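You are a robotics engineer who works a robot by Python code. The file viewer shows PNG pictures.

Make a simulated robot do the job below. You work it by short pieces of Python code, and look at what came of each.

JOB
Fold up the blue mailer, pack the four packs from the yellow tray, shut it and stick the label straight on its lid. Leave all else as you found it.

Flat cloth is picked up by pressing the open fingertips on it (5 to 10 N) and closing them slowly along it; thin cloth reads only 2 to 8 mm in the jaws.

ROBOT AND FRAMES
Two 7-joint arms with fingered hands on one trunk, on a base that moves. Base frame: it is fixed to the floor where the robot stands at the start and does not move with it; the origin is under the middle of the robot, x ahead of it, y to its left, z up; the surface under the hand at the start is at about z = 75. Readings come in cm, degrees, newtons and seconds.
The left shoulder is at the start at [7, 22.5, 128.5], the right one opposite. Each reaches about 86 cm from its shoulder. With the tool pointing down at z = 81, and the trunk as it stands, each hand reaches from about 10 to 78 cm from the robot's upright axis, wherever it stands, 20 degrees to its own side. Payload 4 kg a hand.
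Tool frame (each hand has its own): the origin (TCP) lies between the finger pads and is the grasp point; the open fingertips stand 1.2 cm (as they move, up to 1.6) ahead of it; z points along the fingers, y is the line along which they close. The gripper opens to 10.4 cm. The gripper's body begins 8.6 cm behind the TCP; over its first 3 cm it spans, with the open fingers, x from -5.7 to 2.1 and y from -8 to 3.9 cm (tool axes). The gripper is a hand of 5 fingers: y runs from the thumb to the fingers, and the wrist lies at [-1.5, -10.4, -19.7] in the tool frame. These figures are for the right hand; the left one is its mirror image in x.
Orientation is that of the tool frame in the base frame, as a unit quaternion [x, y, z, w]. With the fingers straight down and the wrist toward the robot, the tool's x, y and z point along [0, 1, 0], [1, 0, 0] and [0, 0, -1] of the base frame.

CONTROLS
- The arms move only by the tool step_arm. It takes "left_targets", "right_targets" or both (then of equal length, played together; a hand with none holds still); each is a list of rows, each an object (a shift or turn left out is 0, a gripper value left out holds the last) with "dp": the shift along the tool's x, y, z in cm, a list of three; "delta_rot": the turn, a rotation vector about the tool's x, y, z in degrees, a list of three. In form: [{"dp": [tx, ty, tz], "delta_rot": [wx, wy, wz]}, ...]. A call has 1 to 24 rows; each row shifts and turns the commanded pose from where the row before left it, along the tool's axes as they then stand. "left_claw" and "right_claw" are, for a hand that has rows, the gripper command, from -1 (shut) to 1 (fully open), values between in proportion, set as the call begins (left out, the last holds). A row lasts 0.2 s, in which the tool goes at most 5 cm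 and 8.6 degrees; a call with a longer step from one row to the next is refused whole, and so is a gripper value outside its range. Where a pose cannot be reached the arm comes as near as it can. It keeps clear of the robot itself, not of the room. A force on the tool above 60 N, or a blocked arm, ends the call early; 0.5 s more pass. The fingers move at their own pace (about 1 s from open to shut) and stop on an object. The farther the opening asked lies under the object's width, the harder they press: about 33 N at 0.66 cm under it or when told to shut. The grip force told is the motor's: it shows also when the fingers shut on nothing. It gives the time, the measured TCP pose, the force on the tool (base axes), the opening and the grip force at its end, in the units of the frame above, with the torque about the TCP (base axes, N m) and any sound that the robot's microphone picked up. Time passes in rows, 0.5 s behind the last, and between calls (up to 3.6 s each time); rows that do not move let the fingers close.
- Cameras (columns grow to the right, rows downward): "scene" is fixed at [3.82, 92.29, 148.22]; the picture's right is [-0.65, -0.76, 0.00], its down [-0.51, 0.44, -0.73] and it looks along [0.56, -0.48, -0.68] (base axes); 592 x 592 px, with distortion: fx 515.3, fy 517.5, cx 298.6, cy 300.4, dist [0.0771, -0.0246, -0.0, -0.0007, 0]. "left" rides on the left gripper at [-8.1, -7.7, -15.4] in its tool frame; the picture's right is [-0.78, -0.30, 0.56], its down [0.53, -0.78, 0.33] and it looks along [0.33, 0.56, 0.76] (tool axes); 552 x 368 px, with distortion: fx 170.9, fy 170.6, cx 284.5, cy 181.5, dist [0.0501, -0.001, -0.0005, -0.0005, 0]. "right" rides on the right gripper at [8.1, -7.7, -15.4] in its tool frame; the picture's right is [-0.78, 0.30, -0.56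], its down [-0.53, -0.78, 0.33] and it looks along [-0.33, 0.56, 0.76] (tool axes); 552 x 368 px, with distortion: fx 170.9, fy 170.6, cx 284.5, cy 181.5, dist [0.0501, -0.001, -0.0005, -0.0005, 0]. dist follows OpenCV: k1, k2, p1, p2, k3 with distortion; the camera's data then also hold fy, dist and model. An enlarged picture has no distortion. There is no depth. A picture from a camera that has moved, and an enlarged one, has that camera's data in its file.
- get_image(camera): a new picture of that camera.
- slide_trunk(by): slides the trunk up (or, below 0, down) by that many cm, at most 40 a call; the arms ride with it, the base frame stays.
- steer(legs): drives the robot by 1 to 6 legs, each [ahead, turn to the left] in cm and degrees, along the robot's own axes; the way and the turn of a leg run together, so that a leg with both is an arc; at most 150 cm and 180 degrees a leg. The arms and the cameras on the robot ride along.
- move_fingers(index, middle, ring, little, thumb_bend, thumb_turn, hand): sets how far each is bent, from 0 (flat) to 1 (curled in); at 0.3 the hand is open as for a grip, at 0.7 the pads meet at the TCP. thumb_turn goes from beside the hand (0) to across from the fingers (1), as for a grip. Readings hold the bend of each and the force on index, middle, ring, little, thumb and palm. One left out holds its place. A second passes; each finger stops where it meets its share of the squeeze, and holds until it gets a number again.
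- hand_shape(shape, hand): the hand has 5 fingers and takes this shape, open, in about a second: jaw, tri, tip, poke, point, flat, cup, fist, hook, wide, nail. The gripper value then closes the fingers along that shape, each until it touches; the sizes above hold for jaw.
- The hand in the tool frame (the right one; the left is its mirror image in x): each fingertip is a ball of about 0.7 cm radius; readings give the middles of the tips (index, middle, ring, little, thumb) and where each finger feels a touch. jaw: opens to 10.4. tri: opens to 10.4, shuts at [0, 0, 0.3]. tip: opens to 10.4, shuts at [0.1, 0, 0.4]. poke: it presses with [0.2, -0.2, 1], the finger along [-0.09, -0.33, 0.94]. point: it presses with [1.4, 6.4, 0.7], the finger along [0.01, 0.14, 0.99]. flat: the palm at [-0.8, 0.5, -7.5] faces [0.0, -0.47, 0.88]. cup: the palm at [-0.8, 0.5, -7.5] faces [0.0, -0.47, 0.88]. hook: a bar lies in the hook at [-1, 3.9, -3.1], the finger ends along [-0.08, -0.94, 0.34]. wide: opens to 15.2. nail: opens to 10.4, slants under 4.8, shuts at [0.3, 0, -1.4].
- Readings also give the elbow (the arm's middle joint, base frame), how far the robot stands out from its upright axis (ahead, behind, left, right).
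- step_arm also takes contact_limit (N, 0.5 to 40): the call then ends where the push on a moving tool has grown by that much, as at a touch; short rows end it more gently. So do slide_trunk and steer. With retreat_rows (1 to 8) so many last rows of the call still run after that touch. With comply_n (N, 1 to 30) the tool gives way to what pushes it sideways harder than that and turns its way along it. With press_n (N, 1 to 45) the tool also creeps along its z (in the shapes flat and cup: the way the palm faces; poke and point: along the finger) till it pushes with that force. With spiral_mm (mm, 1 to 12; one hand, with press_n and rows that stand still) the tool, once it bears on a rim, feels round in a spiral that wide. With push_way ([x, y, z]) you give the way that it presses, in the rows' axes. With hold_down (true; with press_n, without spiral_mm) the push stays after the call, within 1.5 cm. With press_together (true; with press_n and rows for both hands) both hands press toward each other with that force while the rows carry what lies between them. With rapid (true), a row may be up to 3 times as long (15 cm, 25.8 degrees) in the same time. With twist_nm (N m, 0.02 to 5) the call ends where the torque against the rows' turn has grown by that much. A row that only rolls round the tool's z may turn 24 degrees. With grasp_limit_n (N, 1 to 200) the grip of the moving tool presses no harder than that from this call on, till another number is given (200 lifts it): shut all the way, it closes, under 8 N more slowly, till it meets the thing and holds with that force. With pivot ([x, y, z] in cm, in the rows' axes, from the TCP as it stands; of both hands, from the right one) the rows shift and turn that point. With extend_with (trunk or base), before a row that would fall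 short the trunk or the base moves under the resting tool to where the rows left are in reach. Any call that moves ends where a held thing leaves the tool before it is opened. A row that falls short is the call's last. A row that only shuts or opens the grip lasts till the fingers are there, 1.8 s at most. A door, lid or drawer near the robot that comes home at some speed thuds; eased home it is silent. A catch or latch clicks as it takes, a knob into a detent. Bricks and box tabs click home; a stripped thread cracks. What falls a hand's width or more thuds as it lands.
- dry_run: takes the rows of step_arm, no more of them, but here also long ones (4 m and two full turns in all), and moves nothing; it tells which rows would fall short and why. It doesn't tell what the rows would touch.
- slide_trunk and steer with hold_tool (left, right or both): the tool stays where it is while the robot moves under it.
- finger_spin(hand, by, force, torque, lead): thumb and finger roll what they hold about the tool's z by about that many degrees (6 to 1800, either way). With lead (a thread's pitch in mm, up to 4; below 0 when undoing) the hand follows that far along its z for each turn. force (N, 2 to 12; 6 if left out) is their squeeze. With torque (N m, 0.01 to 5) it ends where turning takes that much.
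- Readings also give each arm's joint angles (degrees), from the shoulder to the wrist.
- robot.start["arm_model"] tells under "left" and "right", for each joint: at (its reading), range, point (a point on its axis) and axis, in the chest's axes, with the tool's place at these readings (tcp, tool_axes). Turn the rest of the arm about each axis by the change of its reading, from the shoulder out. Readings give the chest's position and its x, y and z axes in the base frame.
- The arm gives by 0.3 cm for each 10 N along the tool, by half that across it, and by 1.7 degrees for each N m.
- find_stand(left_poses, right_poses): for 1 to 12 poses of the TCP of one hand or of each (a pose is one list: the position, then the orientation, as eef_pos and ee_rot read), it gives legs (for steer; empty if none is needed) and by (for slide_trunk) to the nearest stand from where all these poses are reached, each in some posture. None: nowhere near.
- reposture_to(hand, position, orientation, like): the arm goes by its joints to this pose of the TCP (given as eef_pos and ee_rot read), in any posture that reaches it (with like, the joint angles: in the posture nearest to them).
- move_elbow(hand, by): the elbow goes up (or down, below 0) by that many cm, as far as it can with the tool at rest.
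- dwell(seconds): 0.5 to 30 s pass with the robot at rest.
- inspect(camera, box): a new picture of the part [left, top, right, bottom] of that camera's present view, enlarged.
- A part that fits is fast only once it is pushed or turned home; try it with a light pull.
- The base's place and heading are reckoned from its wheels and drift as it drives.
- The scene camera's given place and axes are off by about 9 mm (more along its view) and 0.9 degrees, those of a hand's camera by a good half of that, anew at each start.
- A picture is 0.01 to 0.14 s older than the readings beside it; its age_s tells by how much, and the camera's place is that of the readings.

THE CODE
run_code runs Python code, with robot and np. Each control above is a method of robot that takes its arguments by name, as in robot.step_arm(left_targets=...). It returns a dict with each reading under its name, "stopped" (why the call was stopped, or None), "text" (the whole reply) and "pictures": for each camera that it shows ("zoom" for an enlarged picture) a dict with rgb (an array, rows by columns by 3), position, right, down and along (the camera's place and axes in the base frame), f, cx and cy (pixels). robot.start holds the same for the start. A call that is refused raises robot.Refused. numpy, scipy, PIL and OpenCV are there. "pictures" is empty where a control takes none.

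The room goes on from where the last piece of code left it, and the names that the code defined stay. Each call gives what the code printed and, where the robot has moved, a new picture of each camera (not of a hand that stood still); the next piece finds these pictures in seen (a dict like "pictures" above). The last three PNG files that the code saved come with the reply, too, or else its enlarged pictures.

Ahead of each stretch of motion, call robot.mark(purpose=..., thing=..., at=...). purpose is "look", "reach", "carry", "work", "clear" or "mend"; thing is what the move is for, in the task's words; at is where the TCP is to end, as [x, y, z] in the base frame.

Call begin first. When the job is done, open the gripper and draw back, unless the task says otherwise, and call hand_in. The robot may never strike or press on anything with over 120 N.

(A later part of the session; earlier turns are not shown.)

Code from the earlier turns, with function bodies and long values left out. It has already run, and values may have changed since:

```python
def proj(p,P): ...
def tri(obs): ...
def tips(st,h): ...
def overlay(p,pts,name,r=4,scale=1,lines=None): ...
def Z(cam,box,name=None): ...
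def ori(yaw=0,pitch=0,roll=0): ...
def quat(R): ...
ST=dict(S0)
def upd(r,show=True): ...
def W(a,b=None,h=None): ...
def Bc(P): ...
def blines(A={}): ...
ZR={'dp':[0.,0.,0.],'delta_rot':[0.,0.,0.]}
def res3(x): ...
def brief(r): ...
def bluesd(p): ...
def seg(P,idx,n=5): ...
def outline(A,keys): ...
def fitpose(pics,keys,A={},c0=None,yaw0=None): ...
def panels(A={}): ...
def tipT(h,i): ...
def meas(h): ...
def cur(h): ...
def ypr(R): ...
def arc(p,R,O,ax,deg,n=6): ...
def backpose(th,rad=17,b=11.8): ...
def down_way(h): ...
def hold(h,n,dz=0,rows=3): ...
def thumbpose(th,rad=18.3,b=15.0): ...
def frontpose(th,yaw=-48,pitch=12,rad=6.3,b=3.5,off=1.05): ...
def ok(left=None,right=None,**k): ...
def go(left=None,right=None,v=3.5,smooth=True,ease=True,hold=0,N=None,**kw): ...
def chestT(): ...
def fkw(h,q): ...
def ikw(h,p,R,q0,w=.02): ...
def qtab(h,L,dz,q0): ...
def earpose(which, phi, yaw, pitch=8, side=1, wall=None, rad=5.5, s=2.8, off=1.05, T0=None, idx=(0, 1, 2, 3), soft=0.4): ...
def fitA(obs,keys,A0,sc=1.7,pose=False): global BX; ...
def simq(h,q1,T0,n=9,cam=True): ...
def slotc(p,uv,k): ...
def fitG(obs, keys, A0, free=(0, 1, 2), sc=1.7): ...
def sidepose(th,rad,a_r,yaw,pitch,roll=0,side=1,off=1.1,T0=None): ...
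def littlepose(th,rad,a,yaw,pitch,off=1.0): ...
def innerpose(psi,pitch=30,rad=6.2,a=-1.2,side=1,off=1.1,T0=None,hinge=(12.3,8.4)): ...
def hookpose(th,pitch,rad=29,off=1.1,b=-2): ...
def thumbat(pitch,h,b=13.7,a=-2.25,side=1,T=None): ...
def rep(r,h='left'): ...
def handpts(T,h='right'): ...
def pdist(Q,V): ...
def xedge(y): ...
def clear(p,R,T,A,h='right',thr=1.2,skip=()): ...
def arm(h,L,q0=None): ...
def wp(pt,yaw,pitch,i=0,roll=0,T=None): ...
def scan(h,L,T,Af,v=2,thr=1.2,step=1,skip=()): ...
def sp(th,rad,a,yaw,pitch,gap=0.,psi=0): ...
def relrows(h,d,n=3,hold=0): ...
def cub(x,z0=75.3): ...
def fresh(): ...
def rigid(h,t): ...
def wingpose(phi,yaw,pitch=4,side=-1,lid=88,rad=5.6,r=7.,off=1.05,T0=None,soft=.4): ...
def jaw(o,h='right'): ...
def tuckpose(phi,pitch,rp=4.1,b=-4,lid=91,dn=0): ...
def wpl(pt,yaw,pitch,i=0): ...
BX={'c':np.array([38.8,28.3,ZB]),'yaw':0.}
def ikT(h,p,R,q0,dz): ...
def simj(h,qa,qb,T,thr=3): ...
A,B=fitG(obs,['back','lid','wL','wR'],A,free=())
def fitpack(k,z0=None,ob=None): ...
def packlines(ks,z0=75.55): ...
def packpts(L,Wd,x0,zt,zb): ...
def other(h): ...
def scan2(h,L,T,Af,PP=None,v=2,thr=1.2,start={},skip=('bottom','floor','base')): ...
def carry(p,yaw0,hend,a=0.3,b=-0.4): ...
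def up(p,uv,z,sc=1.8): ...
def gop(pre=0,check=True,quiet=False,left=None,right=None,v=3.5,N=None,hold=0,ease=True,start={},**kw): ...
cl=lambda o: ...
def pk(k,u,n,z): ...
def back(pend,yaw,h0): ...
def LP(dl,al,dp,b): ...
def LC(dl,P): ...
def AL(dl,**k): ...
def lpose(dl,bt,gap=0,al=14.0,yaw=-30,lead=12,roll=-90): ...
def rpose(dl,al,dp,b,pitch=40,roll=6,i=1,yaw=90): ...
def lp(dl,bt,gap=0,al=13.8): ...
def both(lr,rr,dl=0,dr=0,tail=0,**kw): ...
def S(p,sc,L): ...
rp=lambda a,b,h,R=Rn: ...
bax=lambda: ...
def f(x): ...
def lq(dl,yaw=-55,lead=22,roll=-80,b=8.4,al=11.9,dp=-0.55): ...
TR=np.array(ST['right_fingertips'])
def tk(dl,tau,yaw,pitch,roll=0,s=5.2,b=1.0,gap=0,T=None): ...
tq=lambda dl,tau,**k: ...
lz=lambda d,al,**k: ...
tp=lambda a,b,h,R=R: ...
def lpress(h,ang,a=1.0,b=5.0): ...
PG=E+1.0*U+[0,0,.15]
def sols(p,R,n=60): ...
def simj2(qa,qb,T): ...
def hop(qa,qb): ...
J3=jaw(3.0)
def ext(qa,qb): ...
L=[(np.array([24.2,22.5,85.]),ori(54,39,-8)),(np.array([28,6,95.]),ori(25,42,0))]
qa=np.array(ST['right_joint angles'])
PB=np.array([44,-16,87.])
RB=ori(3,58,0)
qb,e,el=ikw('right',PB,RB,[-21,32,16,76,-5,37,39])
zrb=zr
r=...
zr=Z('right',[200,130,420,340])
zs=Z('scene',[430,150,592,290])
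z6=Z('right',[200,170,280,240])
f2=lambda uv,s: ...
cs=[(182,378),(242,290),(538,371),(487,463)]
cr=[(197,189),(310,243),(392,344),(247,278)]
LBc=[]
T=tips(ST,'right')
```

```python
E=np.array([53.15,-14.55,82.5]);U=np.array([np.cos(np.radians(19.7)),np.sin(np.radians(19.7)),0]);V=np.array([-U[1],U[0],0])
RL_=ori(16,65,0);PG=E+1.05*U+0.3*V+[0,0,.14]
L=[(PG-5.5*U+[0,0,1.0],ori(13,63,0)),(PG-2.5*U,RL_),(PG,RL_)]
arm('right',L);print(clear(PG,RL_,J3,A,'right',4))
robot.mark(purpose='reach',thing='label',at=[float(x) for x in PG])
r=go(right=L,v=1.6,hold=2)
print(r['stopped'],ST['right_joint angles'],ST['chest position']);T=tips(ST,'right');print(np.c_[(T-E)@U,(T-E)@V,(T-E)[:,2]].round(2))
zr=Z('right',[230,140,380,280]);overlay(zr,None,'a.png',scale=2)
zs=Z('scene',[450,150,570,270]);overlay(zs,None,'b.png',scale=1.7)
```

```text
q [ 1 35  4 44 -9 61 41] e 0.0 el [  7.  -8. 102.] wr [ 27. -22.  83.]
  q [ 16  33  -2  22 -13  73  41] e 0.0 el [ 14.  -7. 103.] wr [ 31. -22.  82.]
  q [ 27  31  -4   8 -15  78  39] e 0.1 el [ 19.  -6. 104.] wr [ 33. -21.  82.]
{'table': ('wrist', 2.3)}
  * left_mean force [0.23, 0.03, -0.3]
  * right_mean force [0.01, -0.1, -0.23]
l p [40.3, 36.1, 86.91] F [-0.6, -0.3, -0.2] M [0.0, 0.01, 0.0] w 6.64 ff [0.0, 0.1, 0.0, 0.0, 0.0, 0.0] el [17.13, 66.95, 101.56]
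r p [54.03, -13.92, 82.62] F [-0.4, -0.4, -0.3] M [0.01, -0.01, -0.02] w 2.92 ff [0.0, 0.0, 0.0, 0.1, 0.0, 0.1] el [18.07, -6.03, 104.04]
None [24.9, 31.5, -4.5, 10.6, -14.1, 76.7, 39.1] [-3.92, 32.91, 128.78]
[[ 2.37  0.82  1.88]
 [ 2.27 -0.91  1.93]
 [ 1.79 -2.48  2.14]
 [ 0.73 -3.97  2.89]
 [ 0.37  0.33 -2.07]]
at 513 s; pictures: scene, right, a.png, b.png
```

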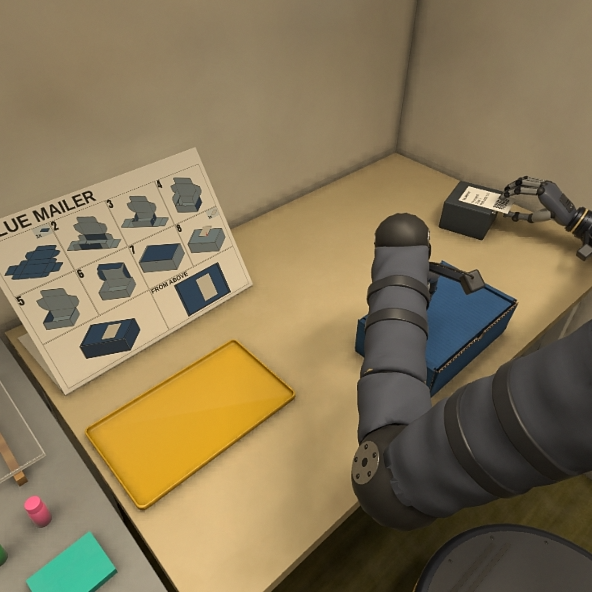

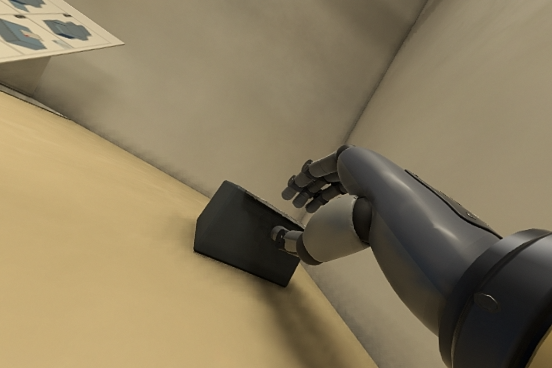

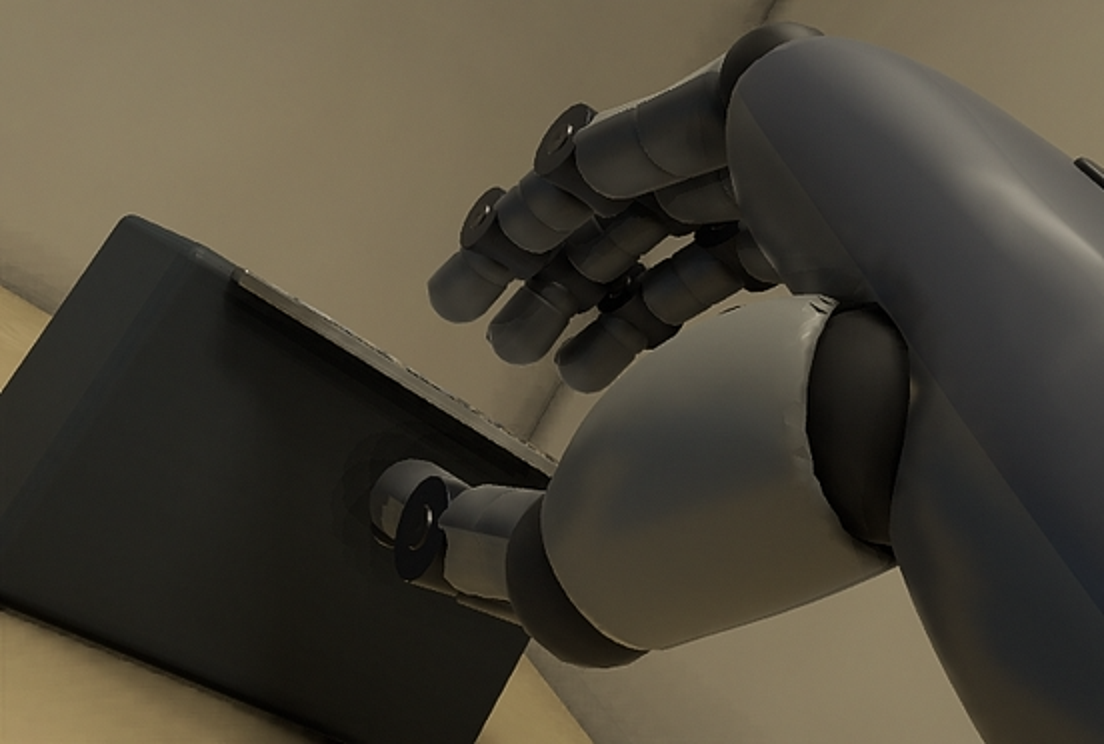

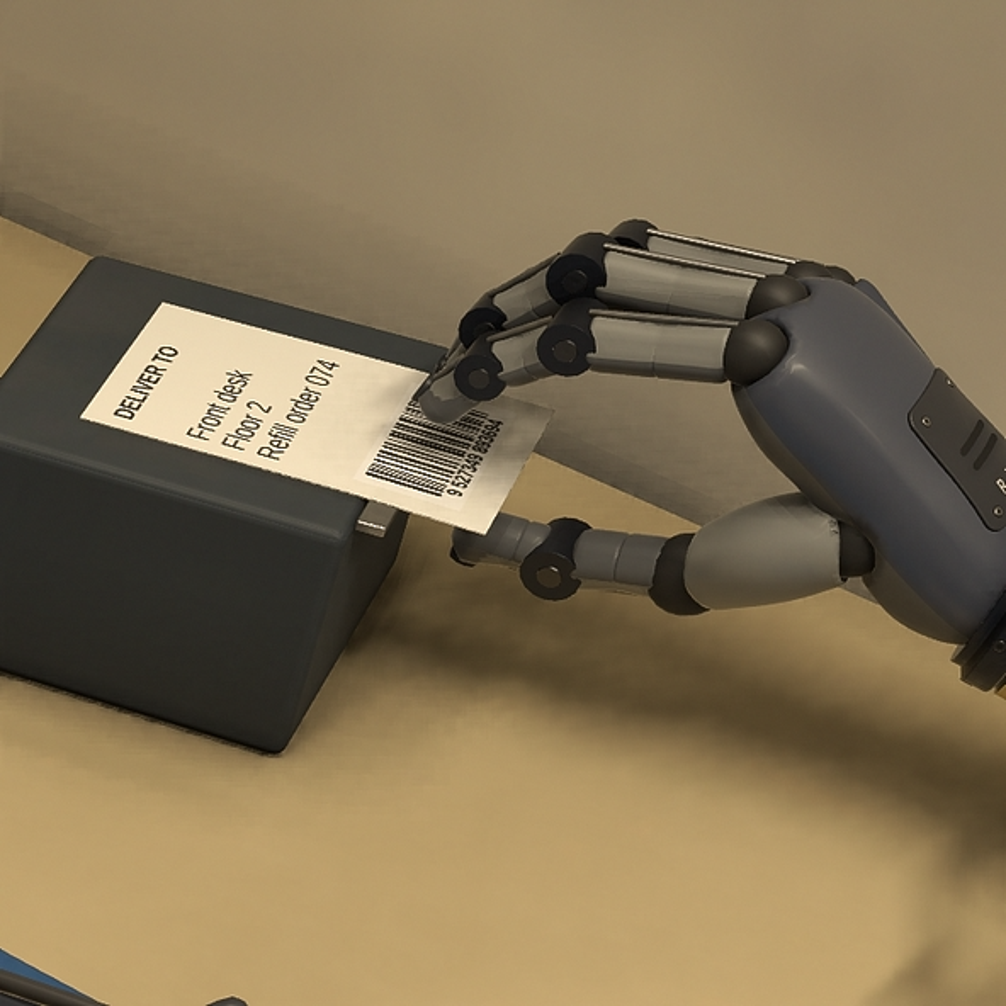

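```python
r=robot.step_arm(right_targets=[ZR]*5,right_claw=-1,grasp_limit_n=10);upd(r)
print(r['stopped'],ST['right_bend'],ST['right_finger forces'],r.get('right_touch'));T=tips(ST,'right');print(np.c_[(T-E)@U,(T-E)@V,(T-E)[:,2]].round(2))
zr=Z('right',[230,140,380,280]);overlay(zr,None,'a.png',scale=2)
zs=Z('scene',[450,150,570,270]);overlay(zs,None,'b.png',scale=1.7)
```

```text
* left_mean force [0.01, 0.12, -0.03]
  * right_mean force [0.13, -0.03, 0.92]
  * right_touch [[0.62, 0.09, 0.52], [-1.07, 0.12, 0.61], [-2.65, 0.01, 0.22], None, [-0.05, -0.35, -0.4]]
l p [40.27, 36.13, 86.91] F [-0.6, 1.2, 0.4] M [0.03, 0.0, 0.04] w 6.64 ff [0.0, 0.1, 0.0, 0.0, 0.0, 0.1] el [17.13, 66.95, 101.56]
r p [54.11, -14.01, 82.86] F [0.2, -0.5, 2.9] M [-0.05, -0.11, -0.03] w 0.0 ff [5.0, 3.4, 4.2, 0.1, 8.6, 0.0] el [18.25, -6.04, 104.0]
None [0.7, 0.7, 0.71, 0.71, 0.71, 1.0] [5.0, 3.4, 4.2, 0.1, 8.6, 0.0] [[0.62, 0.09, 0.52], [-1.07, 0.12, 0.61], [-2.65, 0.01, 0.22], None, [-0.05, -0.35, -0.4]]
[[ 1.72  0.74  0.72]
 [ 1.61 -0.89  0.7 ]
 [ 1.1  -2.62  0.78]
 [-0.19 -3.81  1.08]
 [ 1.03  0.25 -0.24]]
at 515 s; pictures: scene, right, a.png, b.png
```

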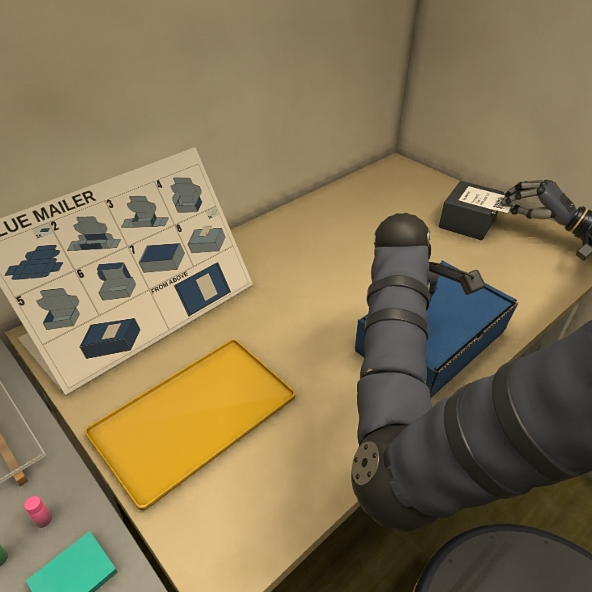

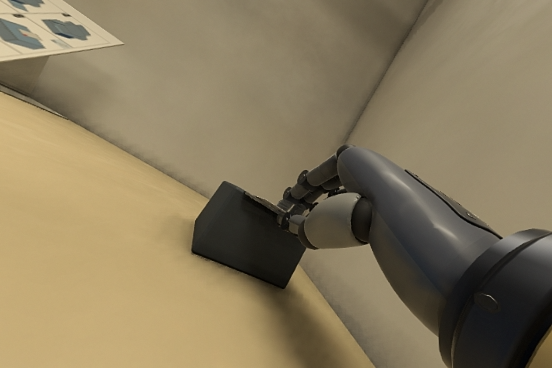

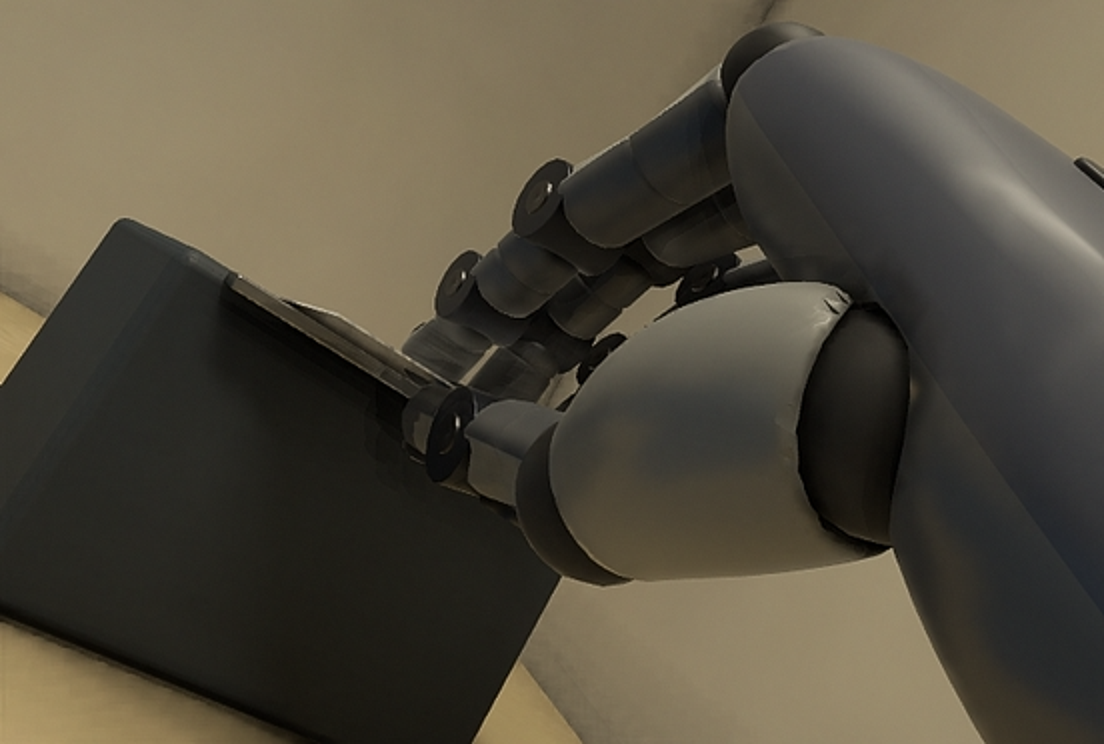

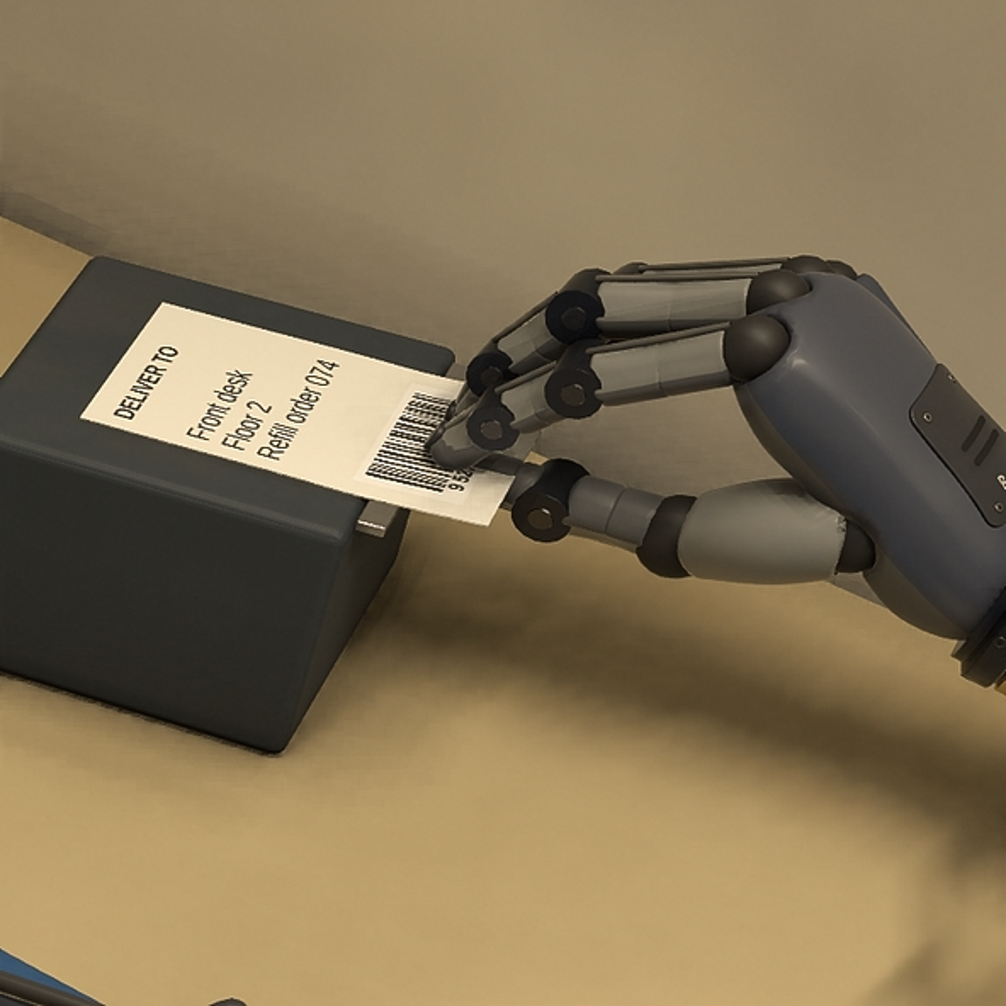

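```python
p,R=cur('right');print(p)
robot.mark(purpose='carry',thing='label',at=[float(x) for x in W(-4.6,-2,12)])
r=go(right=[(p+[0,0,1.5],R),(p-1.0*U+[0,0,4.5],R)],v=0.7,hold=2,contact_limit=5)
print(r['stopped'],ST['right_finger forces'],r.get('right_touch'));T=tips(ST,'right');print(np.c_[(T-E)@U,(T-E)@V,(T-E)[:,2]].round(2))
zr=Z('right',[180,130,380,290]);overlay(zr,None,'a.png',scale=2)
zs=Z('scene',[435,140,570,270]);overlay(zs,None,'b.png',scale=1.7)
```

```text
[ 54.1  -14.02  82.62]
  * left_mean force [-0.45, -0.32, 0.25]
  * right_mean force [0.26, 0.36, -0.43]
  * right_touch [[0.54, 0.0, 0.31], [-1.08, 0.02, 0.33], None, None, [-0.02, -0.01, 0.19]]
l p [40.3, 36.11, 86.91] F [0.6, -0.5, -0.1] M [0.01, -0.02, 0.03] w 6.64 ff [0.0, 0.1, 0.0, 0.1, 0.1, 0.1] el [17.01, 67.15, 101.14]
r p [53.03, -14.38, 87.08] F [-0.2, -0.6, 0.9] M [0.0, 0.0, 0.01] w 0.0 ff [4.8, 2.7, 0.0, 0.0, 8.2, 0.0] el [9.07, -8.76, 102.35]
None [4.8, 2.7, 0.0, 0.0, 8.2, 0.0] [[0.54, 0.0, 0.31], [-1.08, 0.02, 0.33], None, None, [-0.02, -0.01, 0.19]]
[[ 0.56  0.71  4.83]
 [ 0.47 -0.88  4.91]
 [-0.24 -2.47  4.74]
 [-1.32 -3.8   5.29]
 [-0.06  0.17  4.08]]
at 517 s; pictures: scene, right, a.png, b.png
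```

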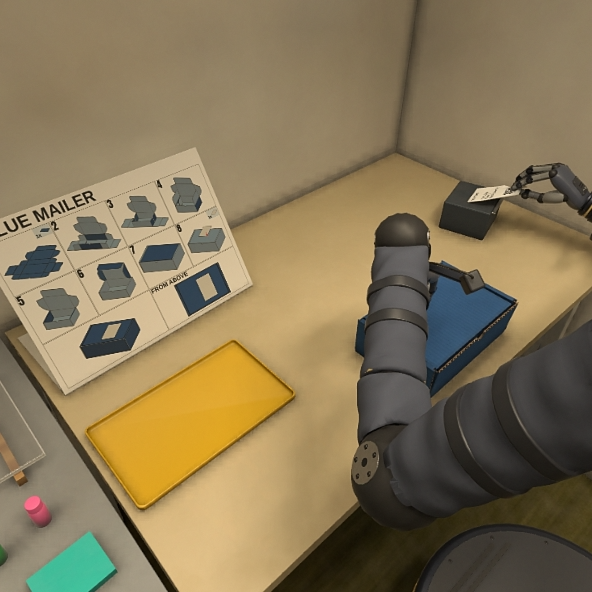

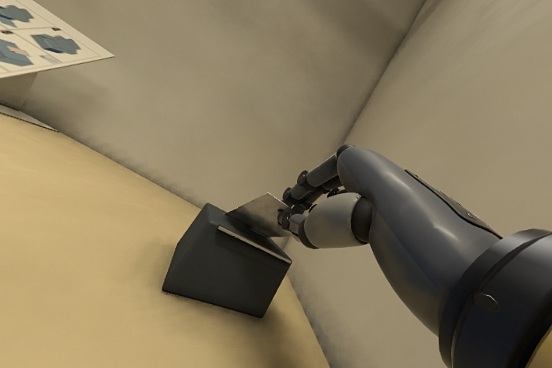

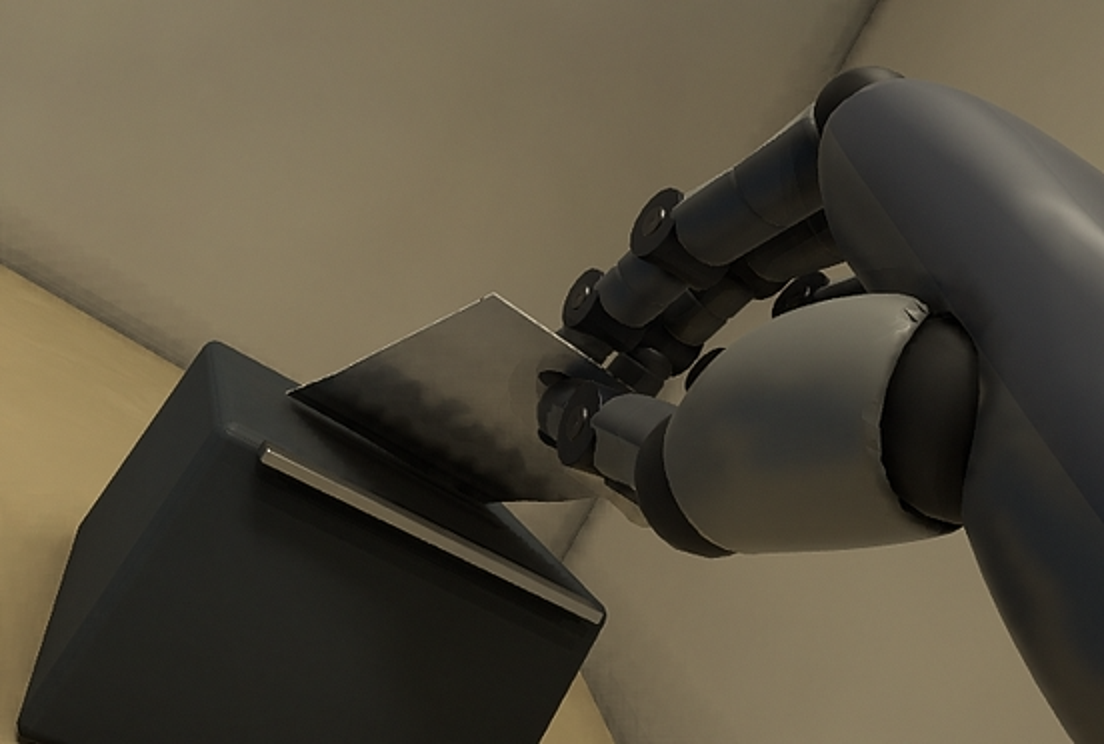

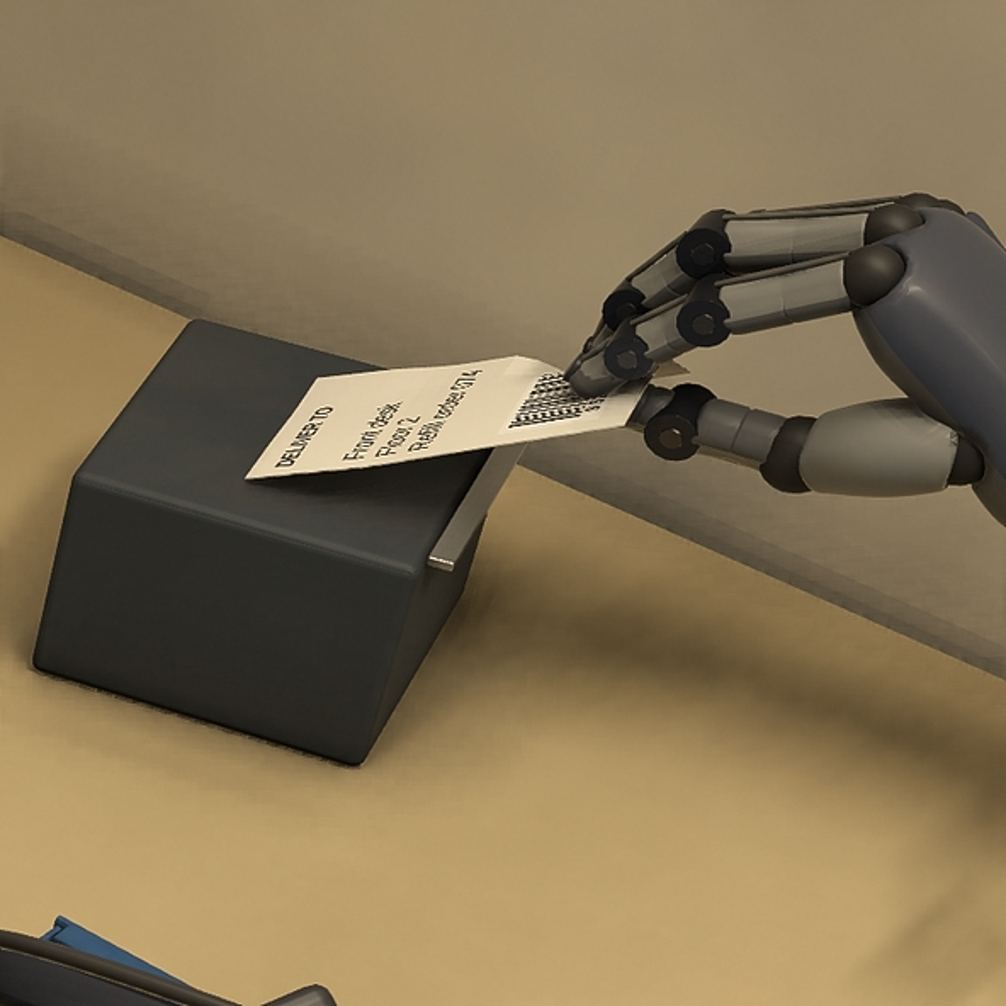

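```python
z7=Z('scene',[460,165,540,225]);overlay(z7,None,'a.png',scale=1.7)
z8=Z('left',[205,5,275,85]);overlay(z8,None,'b.png',scale=2)
z9=Z('right',[215,180,315,260]);overlay(z9,None,'c.png',scale=2)
print(ST['right_bend'],ST['right_fingertips'])
```

```text
[0.71, 0.7, 0.72, 0.72, 0.71, 1.0] [[0.55, 0.47, 0.42], [-1.04, 0.55, 0.4], [-2.68, 0.14, -0.07], [-4.08, 0.22, -1.2], [-0.03, -0.45, 0.21]]
at 517 s; pictures: a.png, b.png, c.png
```

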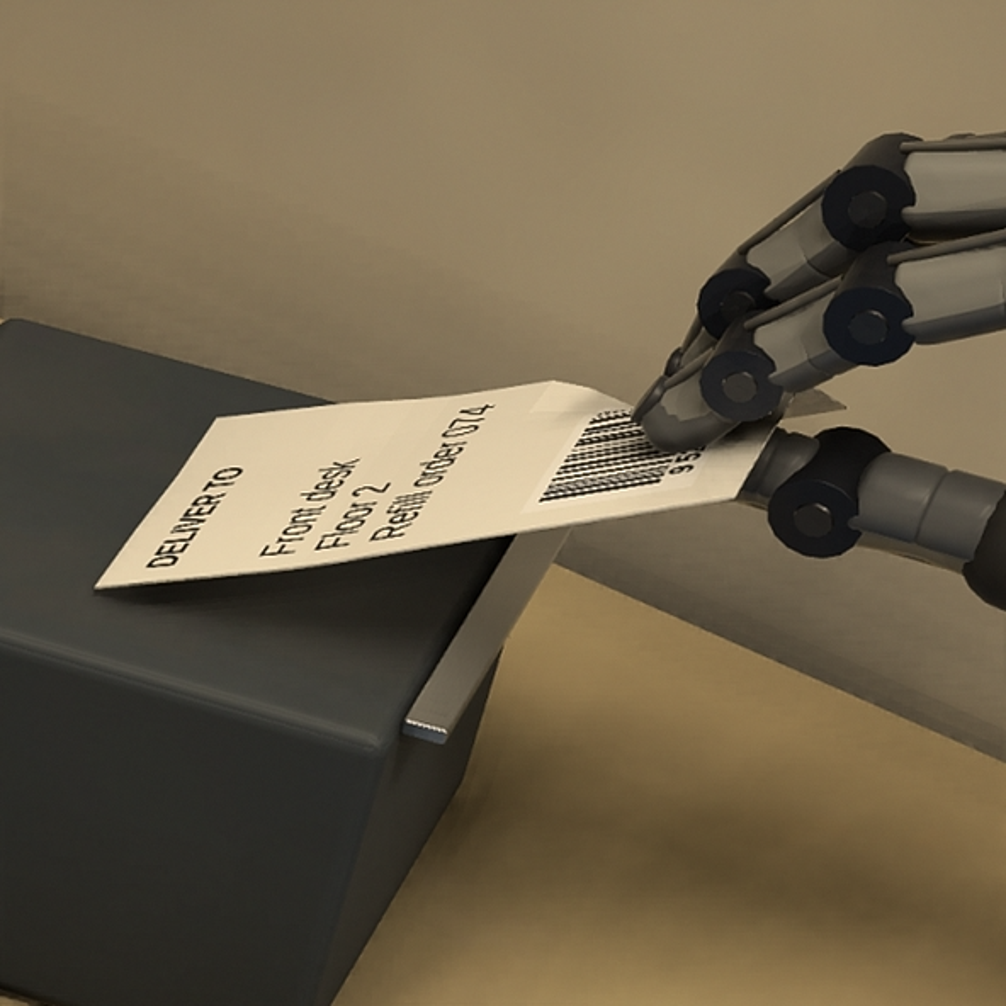

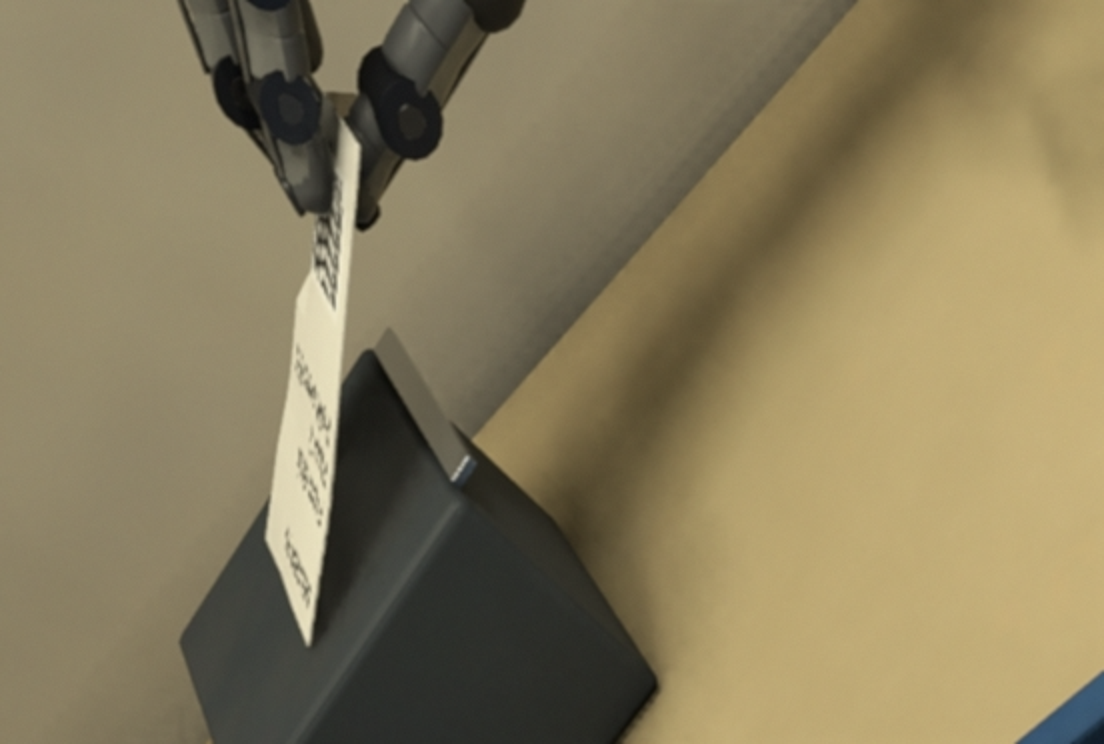

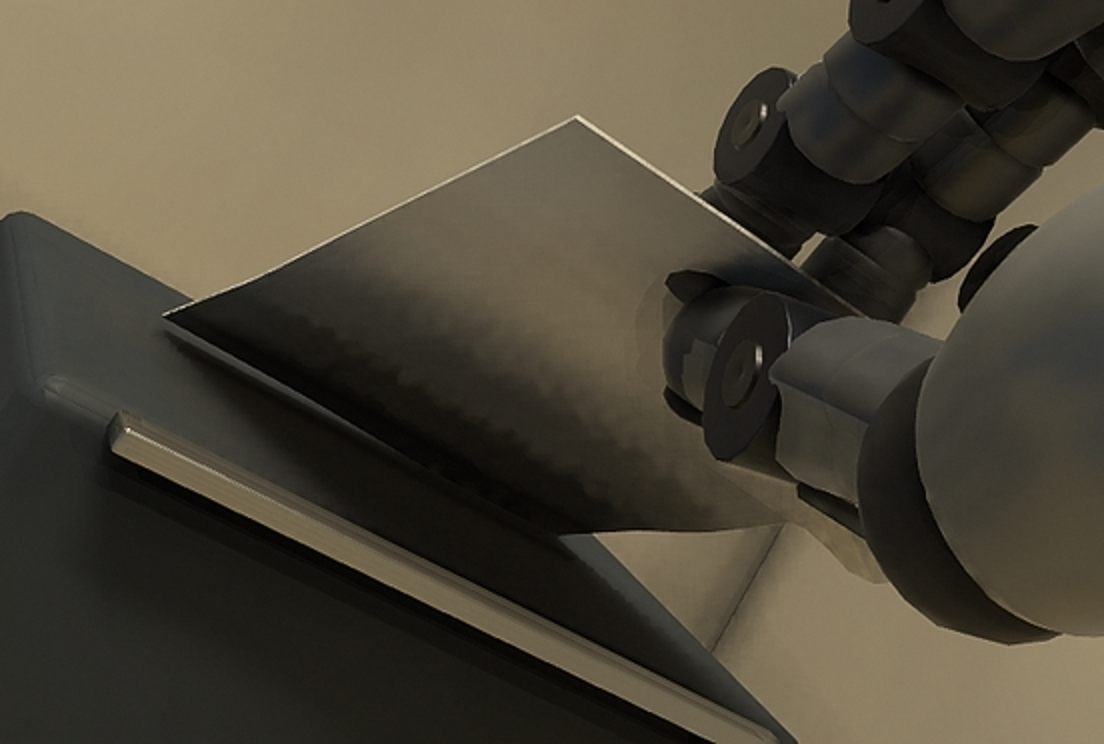

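```python
p,R=meas('right')
for a_,b_,c_ in[((95,588),(308,645),(163,318)),((216,417),(266,537),(560,537)),((735,497),(361,147),(577,117))]:
    X,res=tri([(z7,f2(a_,1.7)),(z8,f2(b_,2)),(z9,f2(c_,2))]);print(X,np.round(res,2),'tool',(R.T@(X-p)).round(2))
p,R=cur('right');RH=ori(BX['yaw']-3.7,71,0);PH=W(-4.9,-1.8,14.0)
L=[(p+[-1,0.3,3.2],ori(15,66,0)),(np.array([44,0,91.5]),ori(9,68,0)),(W(-4.6,-9,15.2),ori(2,70,0)),(PH,RH)]
arm('right',L);scan2('right',L,np.array(ST['right_fingertips']),A,thr=2.5,v=3)
r=go(right=L,v=3.0,hold=2)
print(r['stopped'],ST['right_finger forces'],ST['right_joint angles'],Bc(meas('right')[0]))
zs=Z('scene',[380,240,540,400]);overlay(zs,None,'a.png',scale=1.7)
zl=Z('left',[230,40,430,260]);overlay(zl,None,'b.png',scale=2)
zr=Z('right',[120,90,380,340]);overlay(zr,None,'c.png',scale=2)
```

```text
[60.7  -8.01 82.68] [0.09 0.11 0.03] tool [ 4.02 -0.14 10.13]
[ 63.28 -15.31  82.53] [0.09 0.12 0.04] tool [-3.7  -0.08 10.63]
[ 51.03 -11.5   87.69] [0.05 0.11 0.07] tool [ 3.31  0.07 -1.28]
  q [-1 38  3 58 -6 51 44] e 0.0 el [  6. -10. 103.] wr [ 31. -21.  89.]
  q [-24  18  12  95  -8  35  30] e 0.0 el [-7. -0. 99.] wr [22. -5. 89.]
  q [-35 -12   1 103 -16  40   7] e 0.0 el [-14.  17. 101.] wr [14. 16. 87.]
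  q [-35 -21  -2  96 -19  47  -2] e 0.0 el [-13.  22. 102.] wr [14. 24. 86.]
  * left_mean force [0.08, 0.08, 0.38]
  * right_mean force [-0.27, 0.27, -0.11]
  * right_touch [[0.65, -0.02, 0.29], [-1.1, 0.02, 0.34], None, None, [0.0, 0.04, 0.31]]
l p [40.3, 36.12, 86.91] F [0.0, -0.6, -0.4] M [-0.02, -0.02, 0.02] w 6.64 ff [0.0, 0.1, 0.0, 0.0, 0.0, 0.0] el [16.9, 66.83, 101.26]
r p [35.62, 25.18, 89.1] F [0.1, -0.8, 0.5] M [0.04, -0.01, -0.01] w 0.0 ff [4.5, 2.7, 0.1, 0.1, 7.1, 0.1] el [-12.49, 14.56, 100.23]
None [4.5, 2.7, 0.1, 0.1, 7.1, 0.1] [-32.6, -7.1, -15.6, 95.4, 8.3, 45.9, -22.9] [-4.87 -1.74 13.8 ]
at 521 s; pictures: scene, right, a.png, b.png, c.png
```

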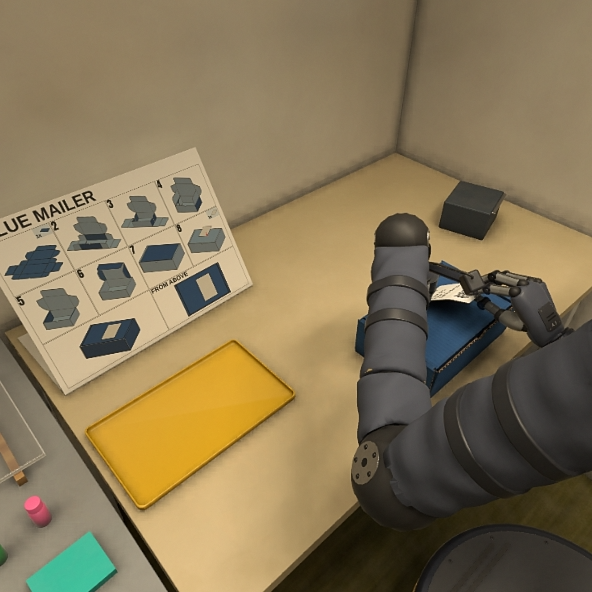

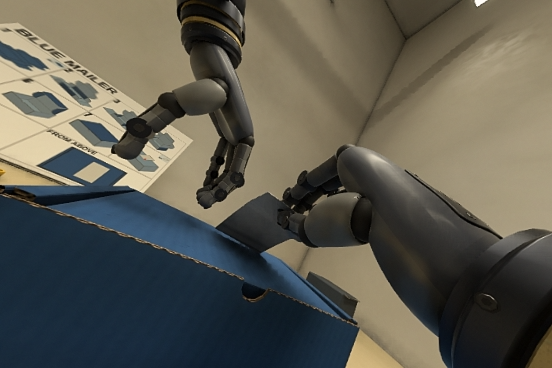

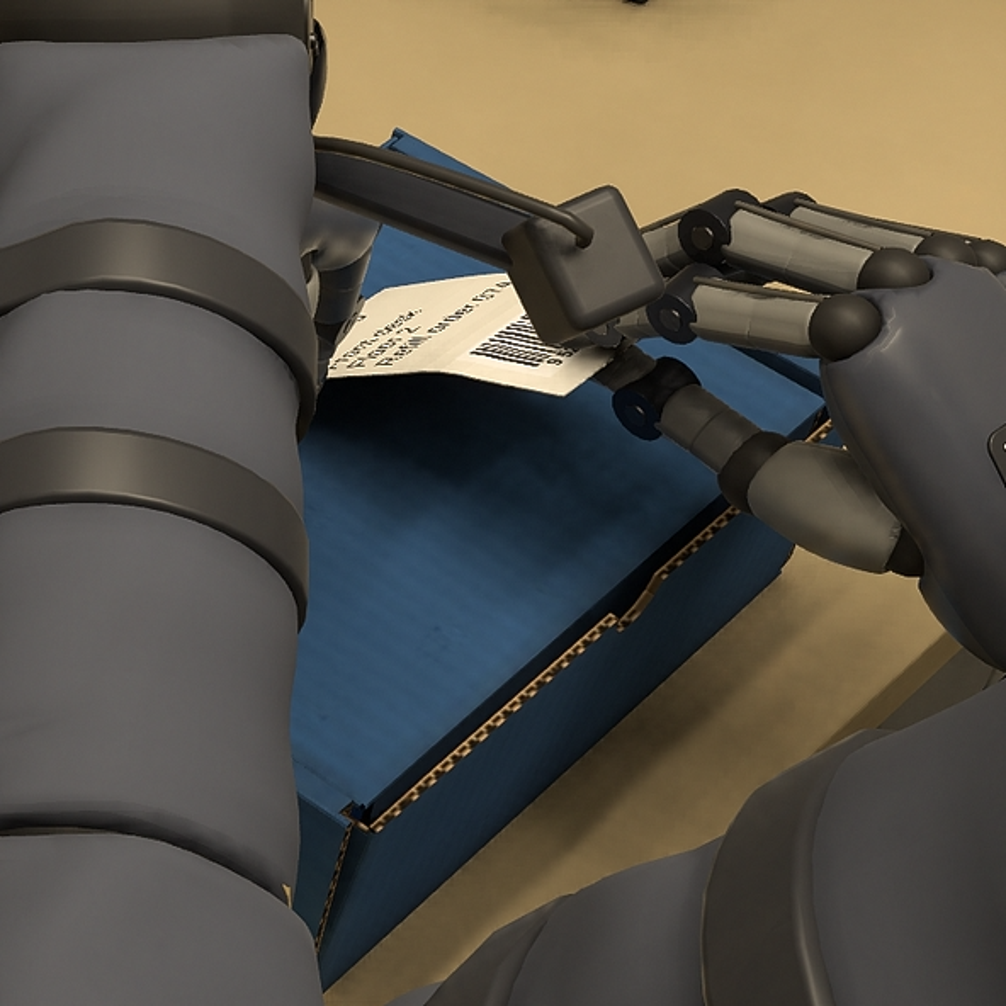

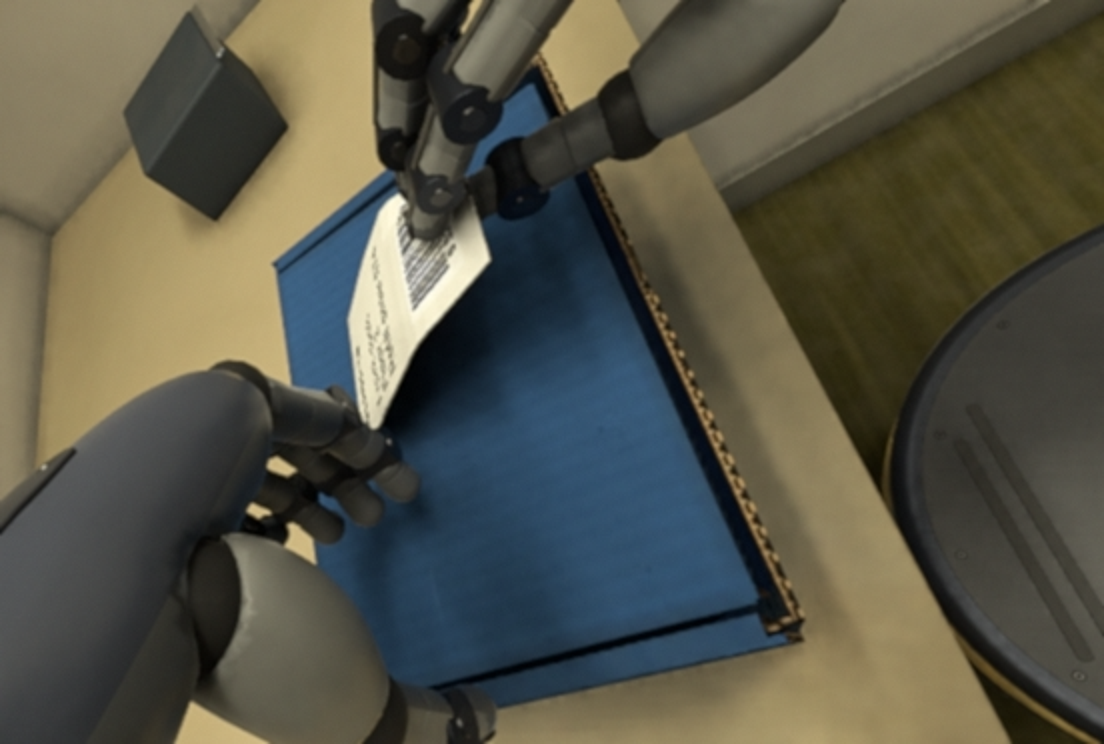

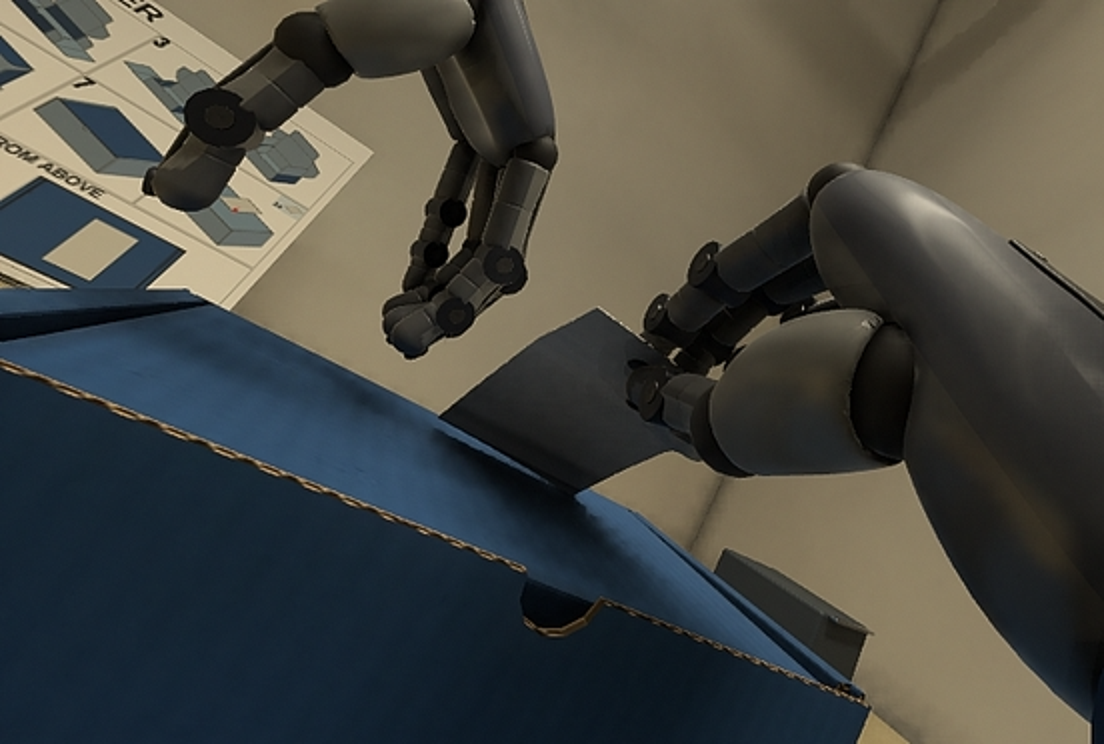

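```python
obs=S(zs,1.7,[((368,828),'front',2),((397,131),'oR',2)])
obs+=S(zl,2,[((797,620),'front',2),((538,55),'front',3),((277,264),'oR',2)])
obs+=S(zr,2,[((866,701),'front',3),((634,512),'oR',2),((188,292),'oL',2)])
obs+=S(zrb,2,[((226,115),'front',2),((168,273),'front',1),((722,522),'front',3),((626,663),'front',0),((893,428),'oR',2),((585,170),'oL',2)])
A2,B2=fitG(obs,['front'],A,free=(0,1,2),sc=1);print(BX);A.update(A2);BX.update(B2)
for nm,o in[('far-left',[(zl,f2((374,430),2)),(zr,f2((440,416),2))]),('far-right',[(zl,f2((348,320),2)),(zr,f2((577,494),2)),(zs,f2((385,290),1.7))]),('near-left',[(zl,f2((491,262),2)),(zr,f2((598,308),2)),(zs,f2((566,397),1.7))]),('kink-left',[(zl,f2((413,353),2)),(zs,f2((440,372),1.7))])]:
    X,res=tri(o);print(nm,Bc(X).round(2),np.round(res,2))
print(Bc(tips(ST,'right')).round(2).tolist())
tg=np.array([W(5.85,1.75,8.15),W(5.85,-5.75,8.15),W(-5.85,-5.75,7.8),W(-5.85,1.75,7.8),W(5.85,1.75,8.15)])
overlay(zl,None,'b.png',scale=2,lines=[tg]+blines(A));overlay(zr,None,'c.png',scale=2,lines=[tg]+blines(A))
z9=Z('right',[200,195,300,275]);overlay(z9,None,'a.png',scale=2)
```

```text
{'front': 86.6} {'c': array([40.27, 27.38, 75.3 ]), 'yaw': np.float64(3.628319515812046)} roll,pitch,z [0. 0. 0.] res [ 3.5 -1.2  0.4  0.3 -0.7  0.5 -0.9 -2.6 -4.6 -0.5 -1.6 -1.7  0.  -0.3 -0.2 -0.8  1.9 -1.2  0.8  2.4 -3.3  0.1 -3.9 -1.1 -0.3 -2.2  0.3 -0.8]
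{'c': array([40.36, 27.23, 75.3 ]), 'yaw': np.float64(3.677760908877018)}
far-left [2.71 1.61 8.89] [0.28 0.28]
far-right [ 3.75 -5.8   8.06] [0.21 0.28 0.15]
near-left [-5.74  1.61 14.36] [0.25 0.18 0.09]
kink-left [-3.04  3.58 14.82] [0.01 0.01]
[[-4.19, -1.39, 14.11], [-4.31, -3.03, 14.14], [-4.96, -4.58, 13.96], [-6.09, -5.91, 14.4], [-4.65, -1.82, 13.25]]
at 521 s; pictures: b.png, c.png, a.png
```

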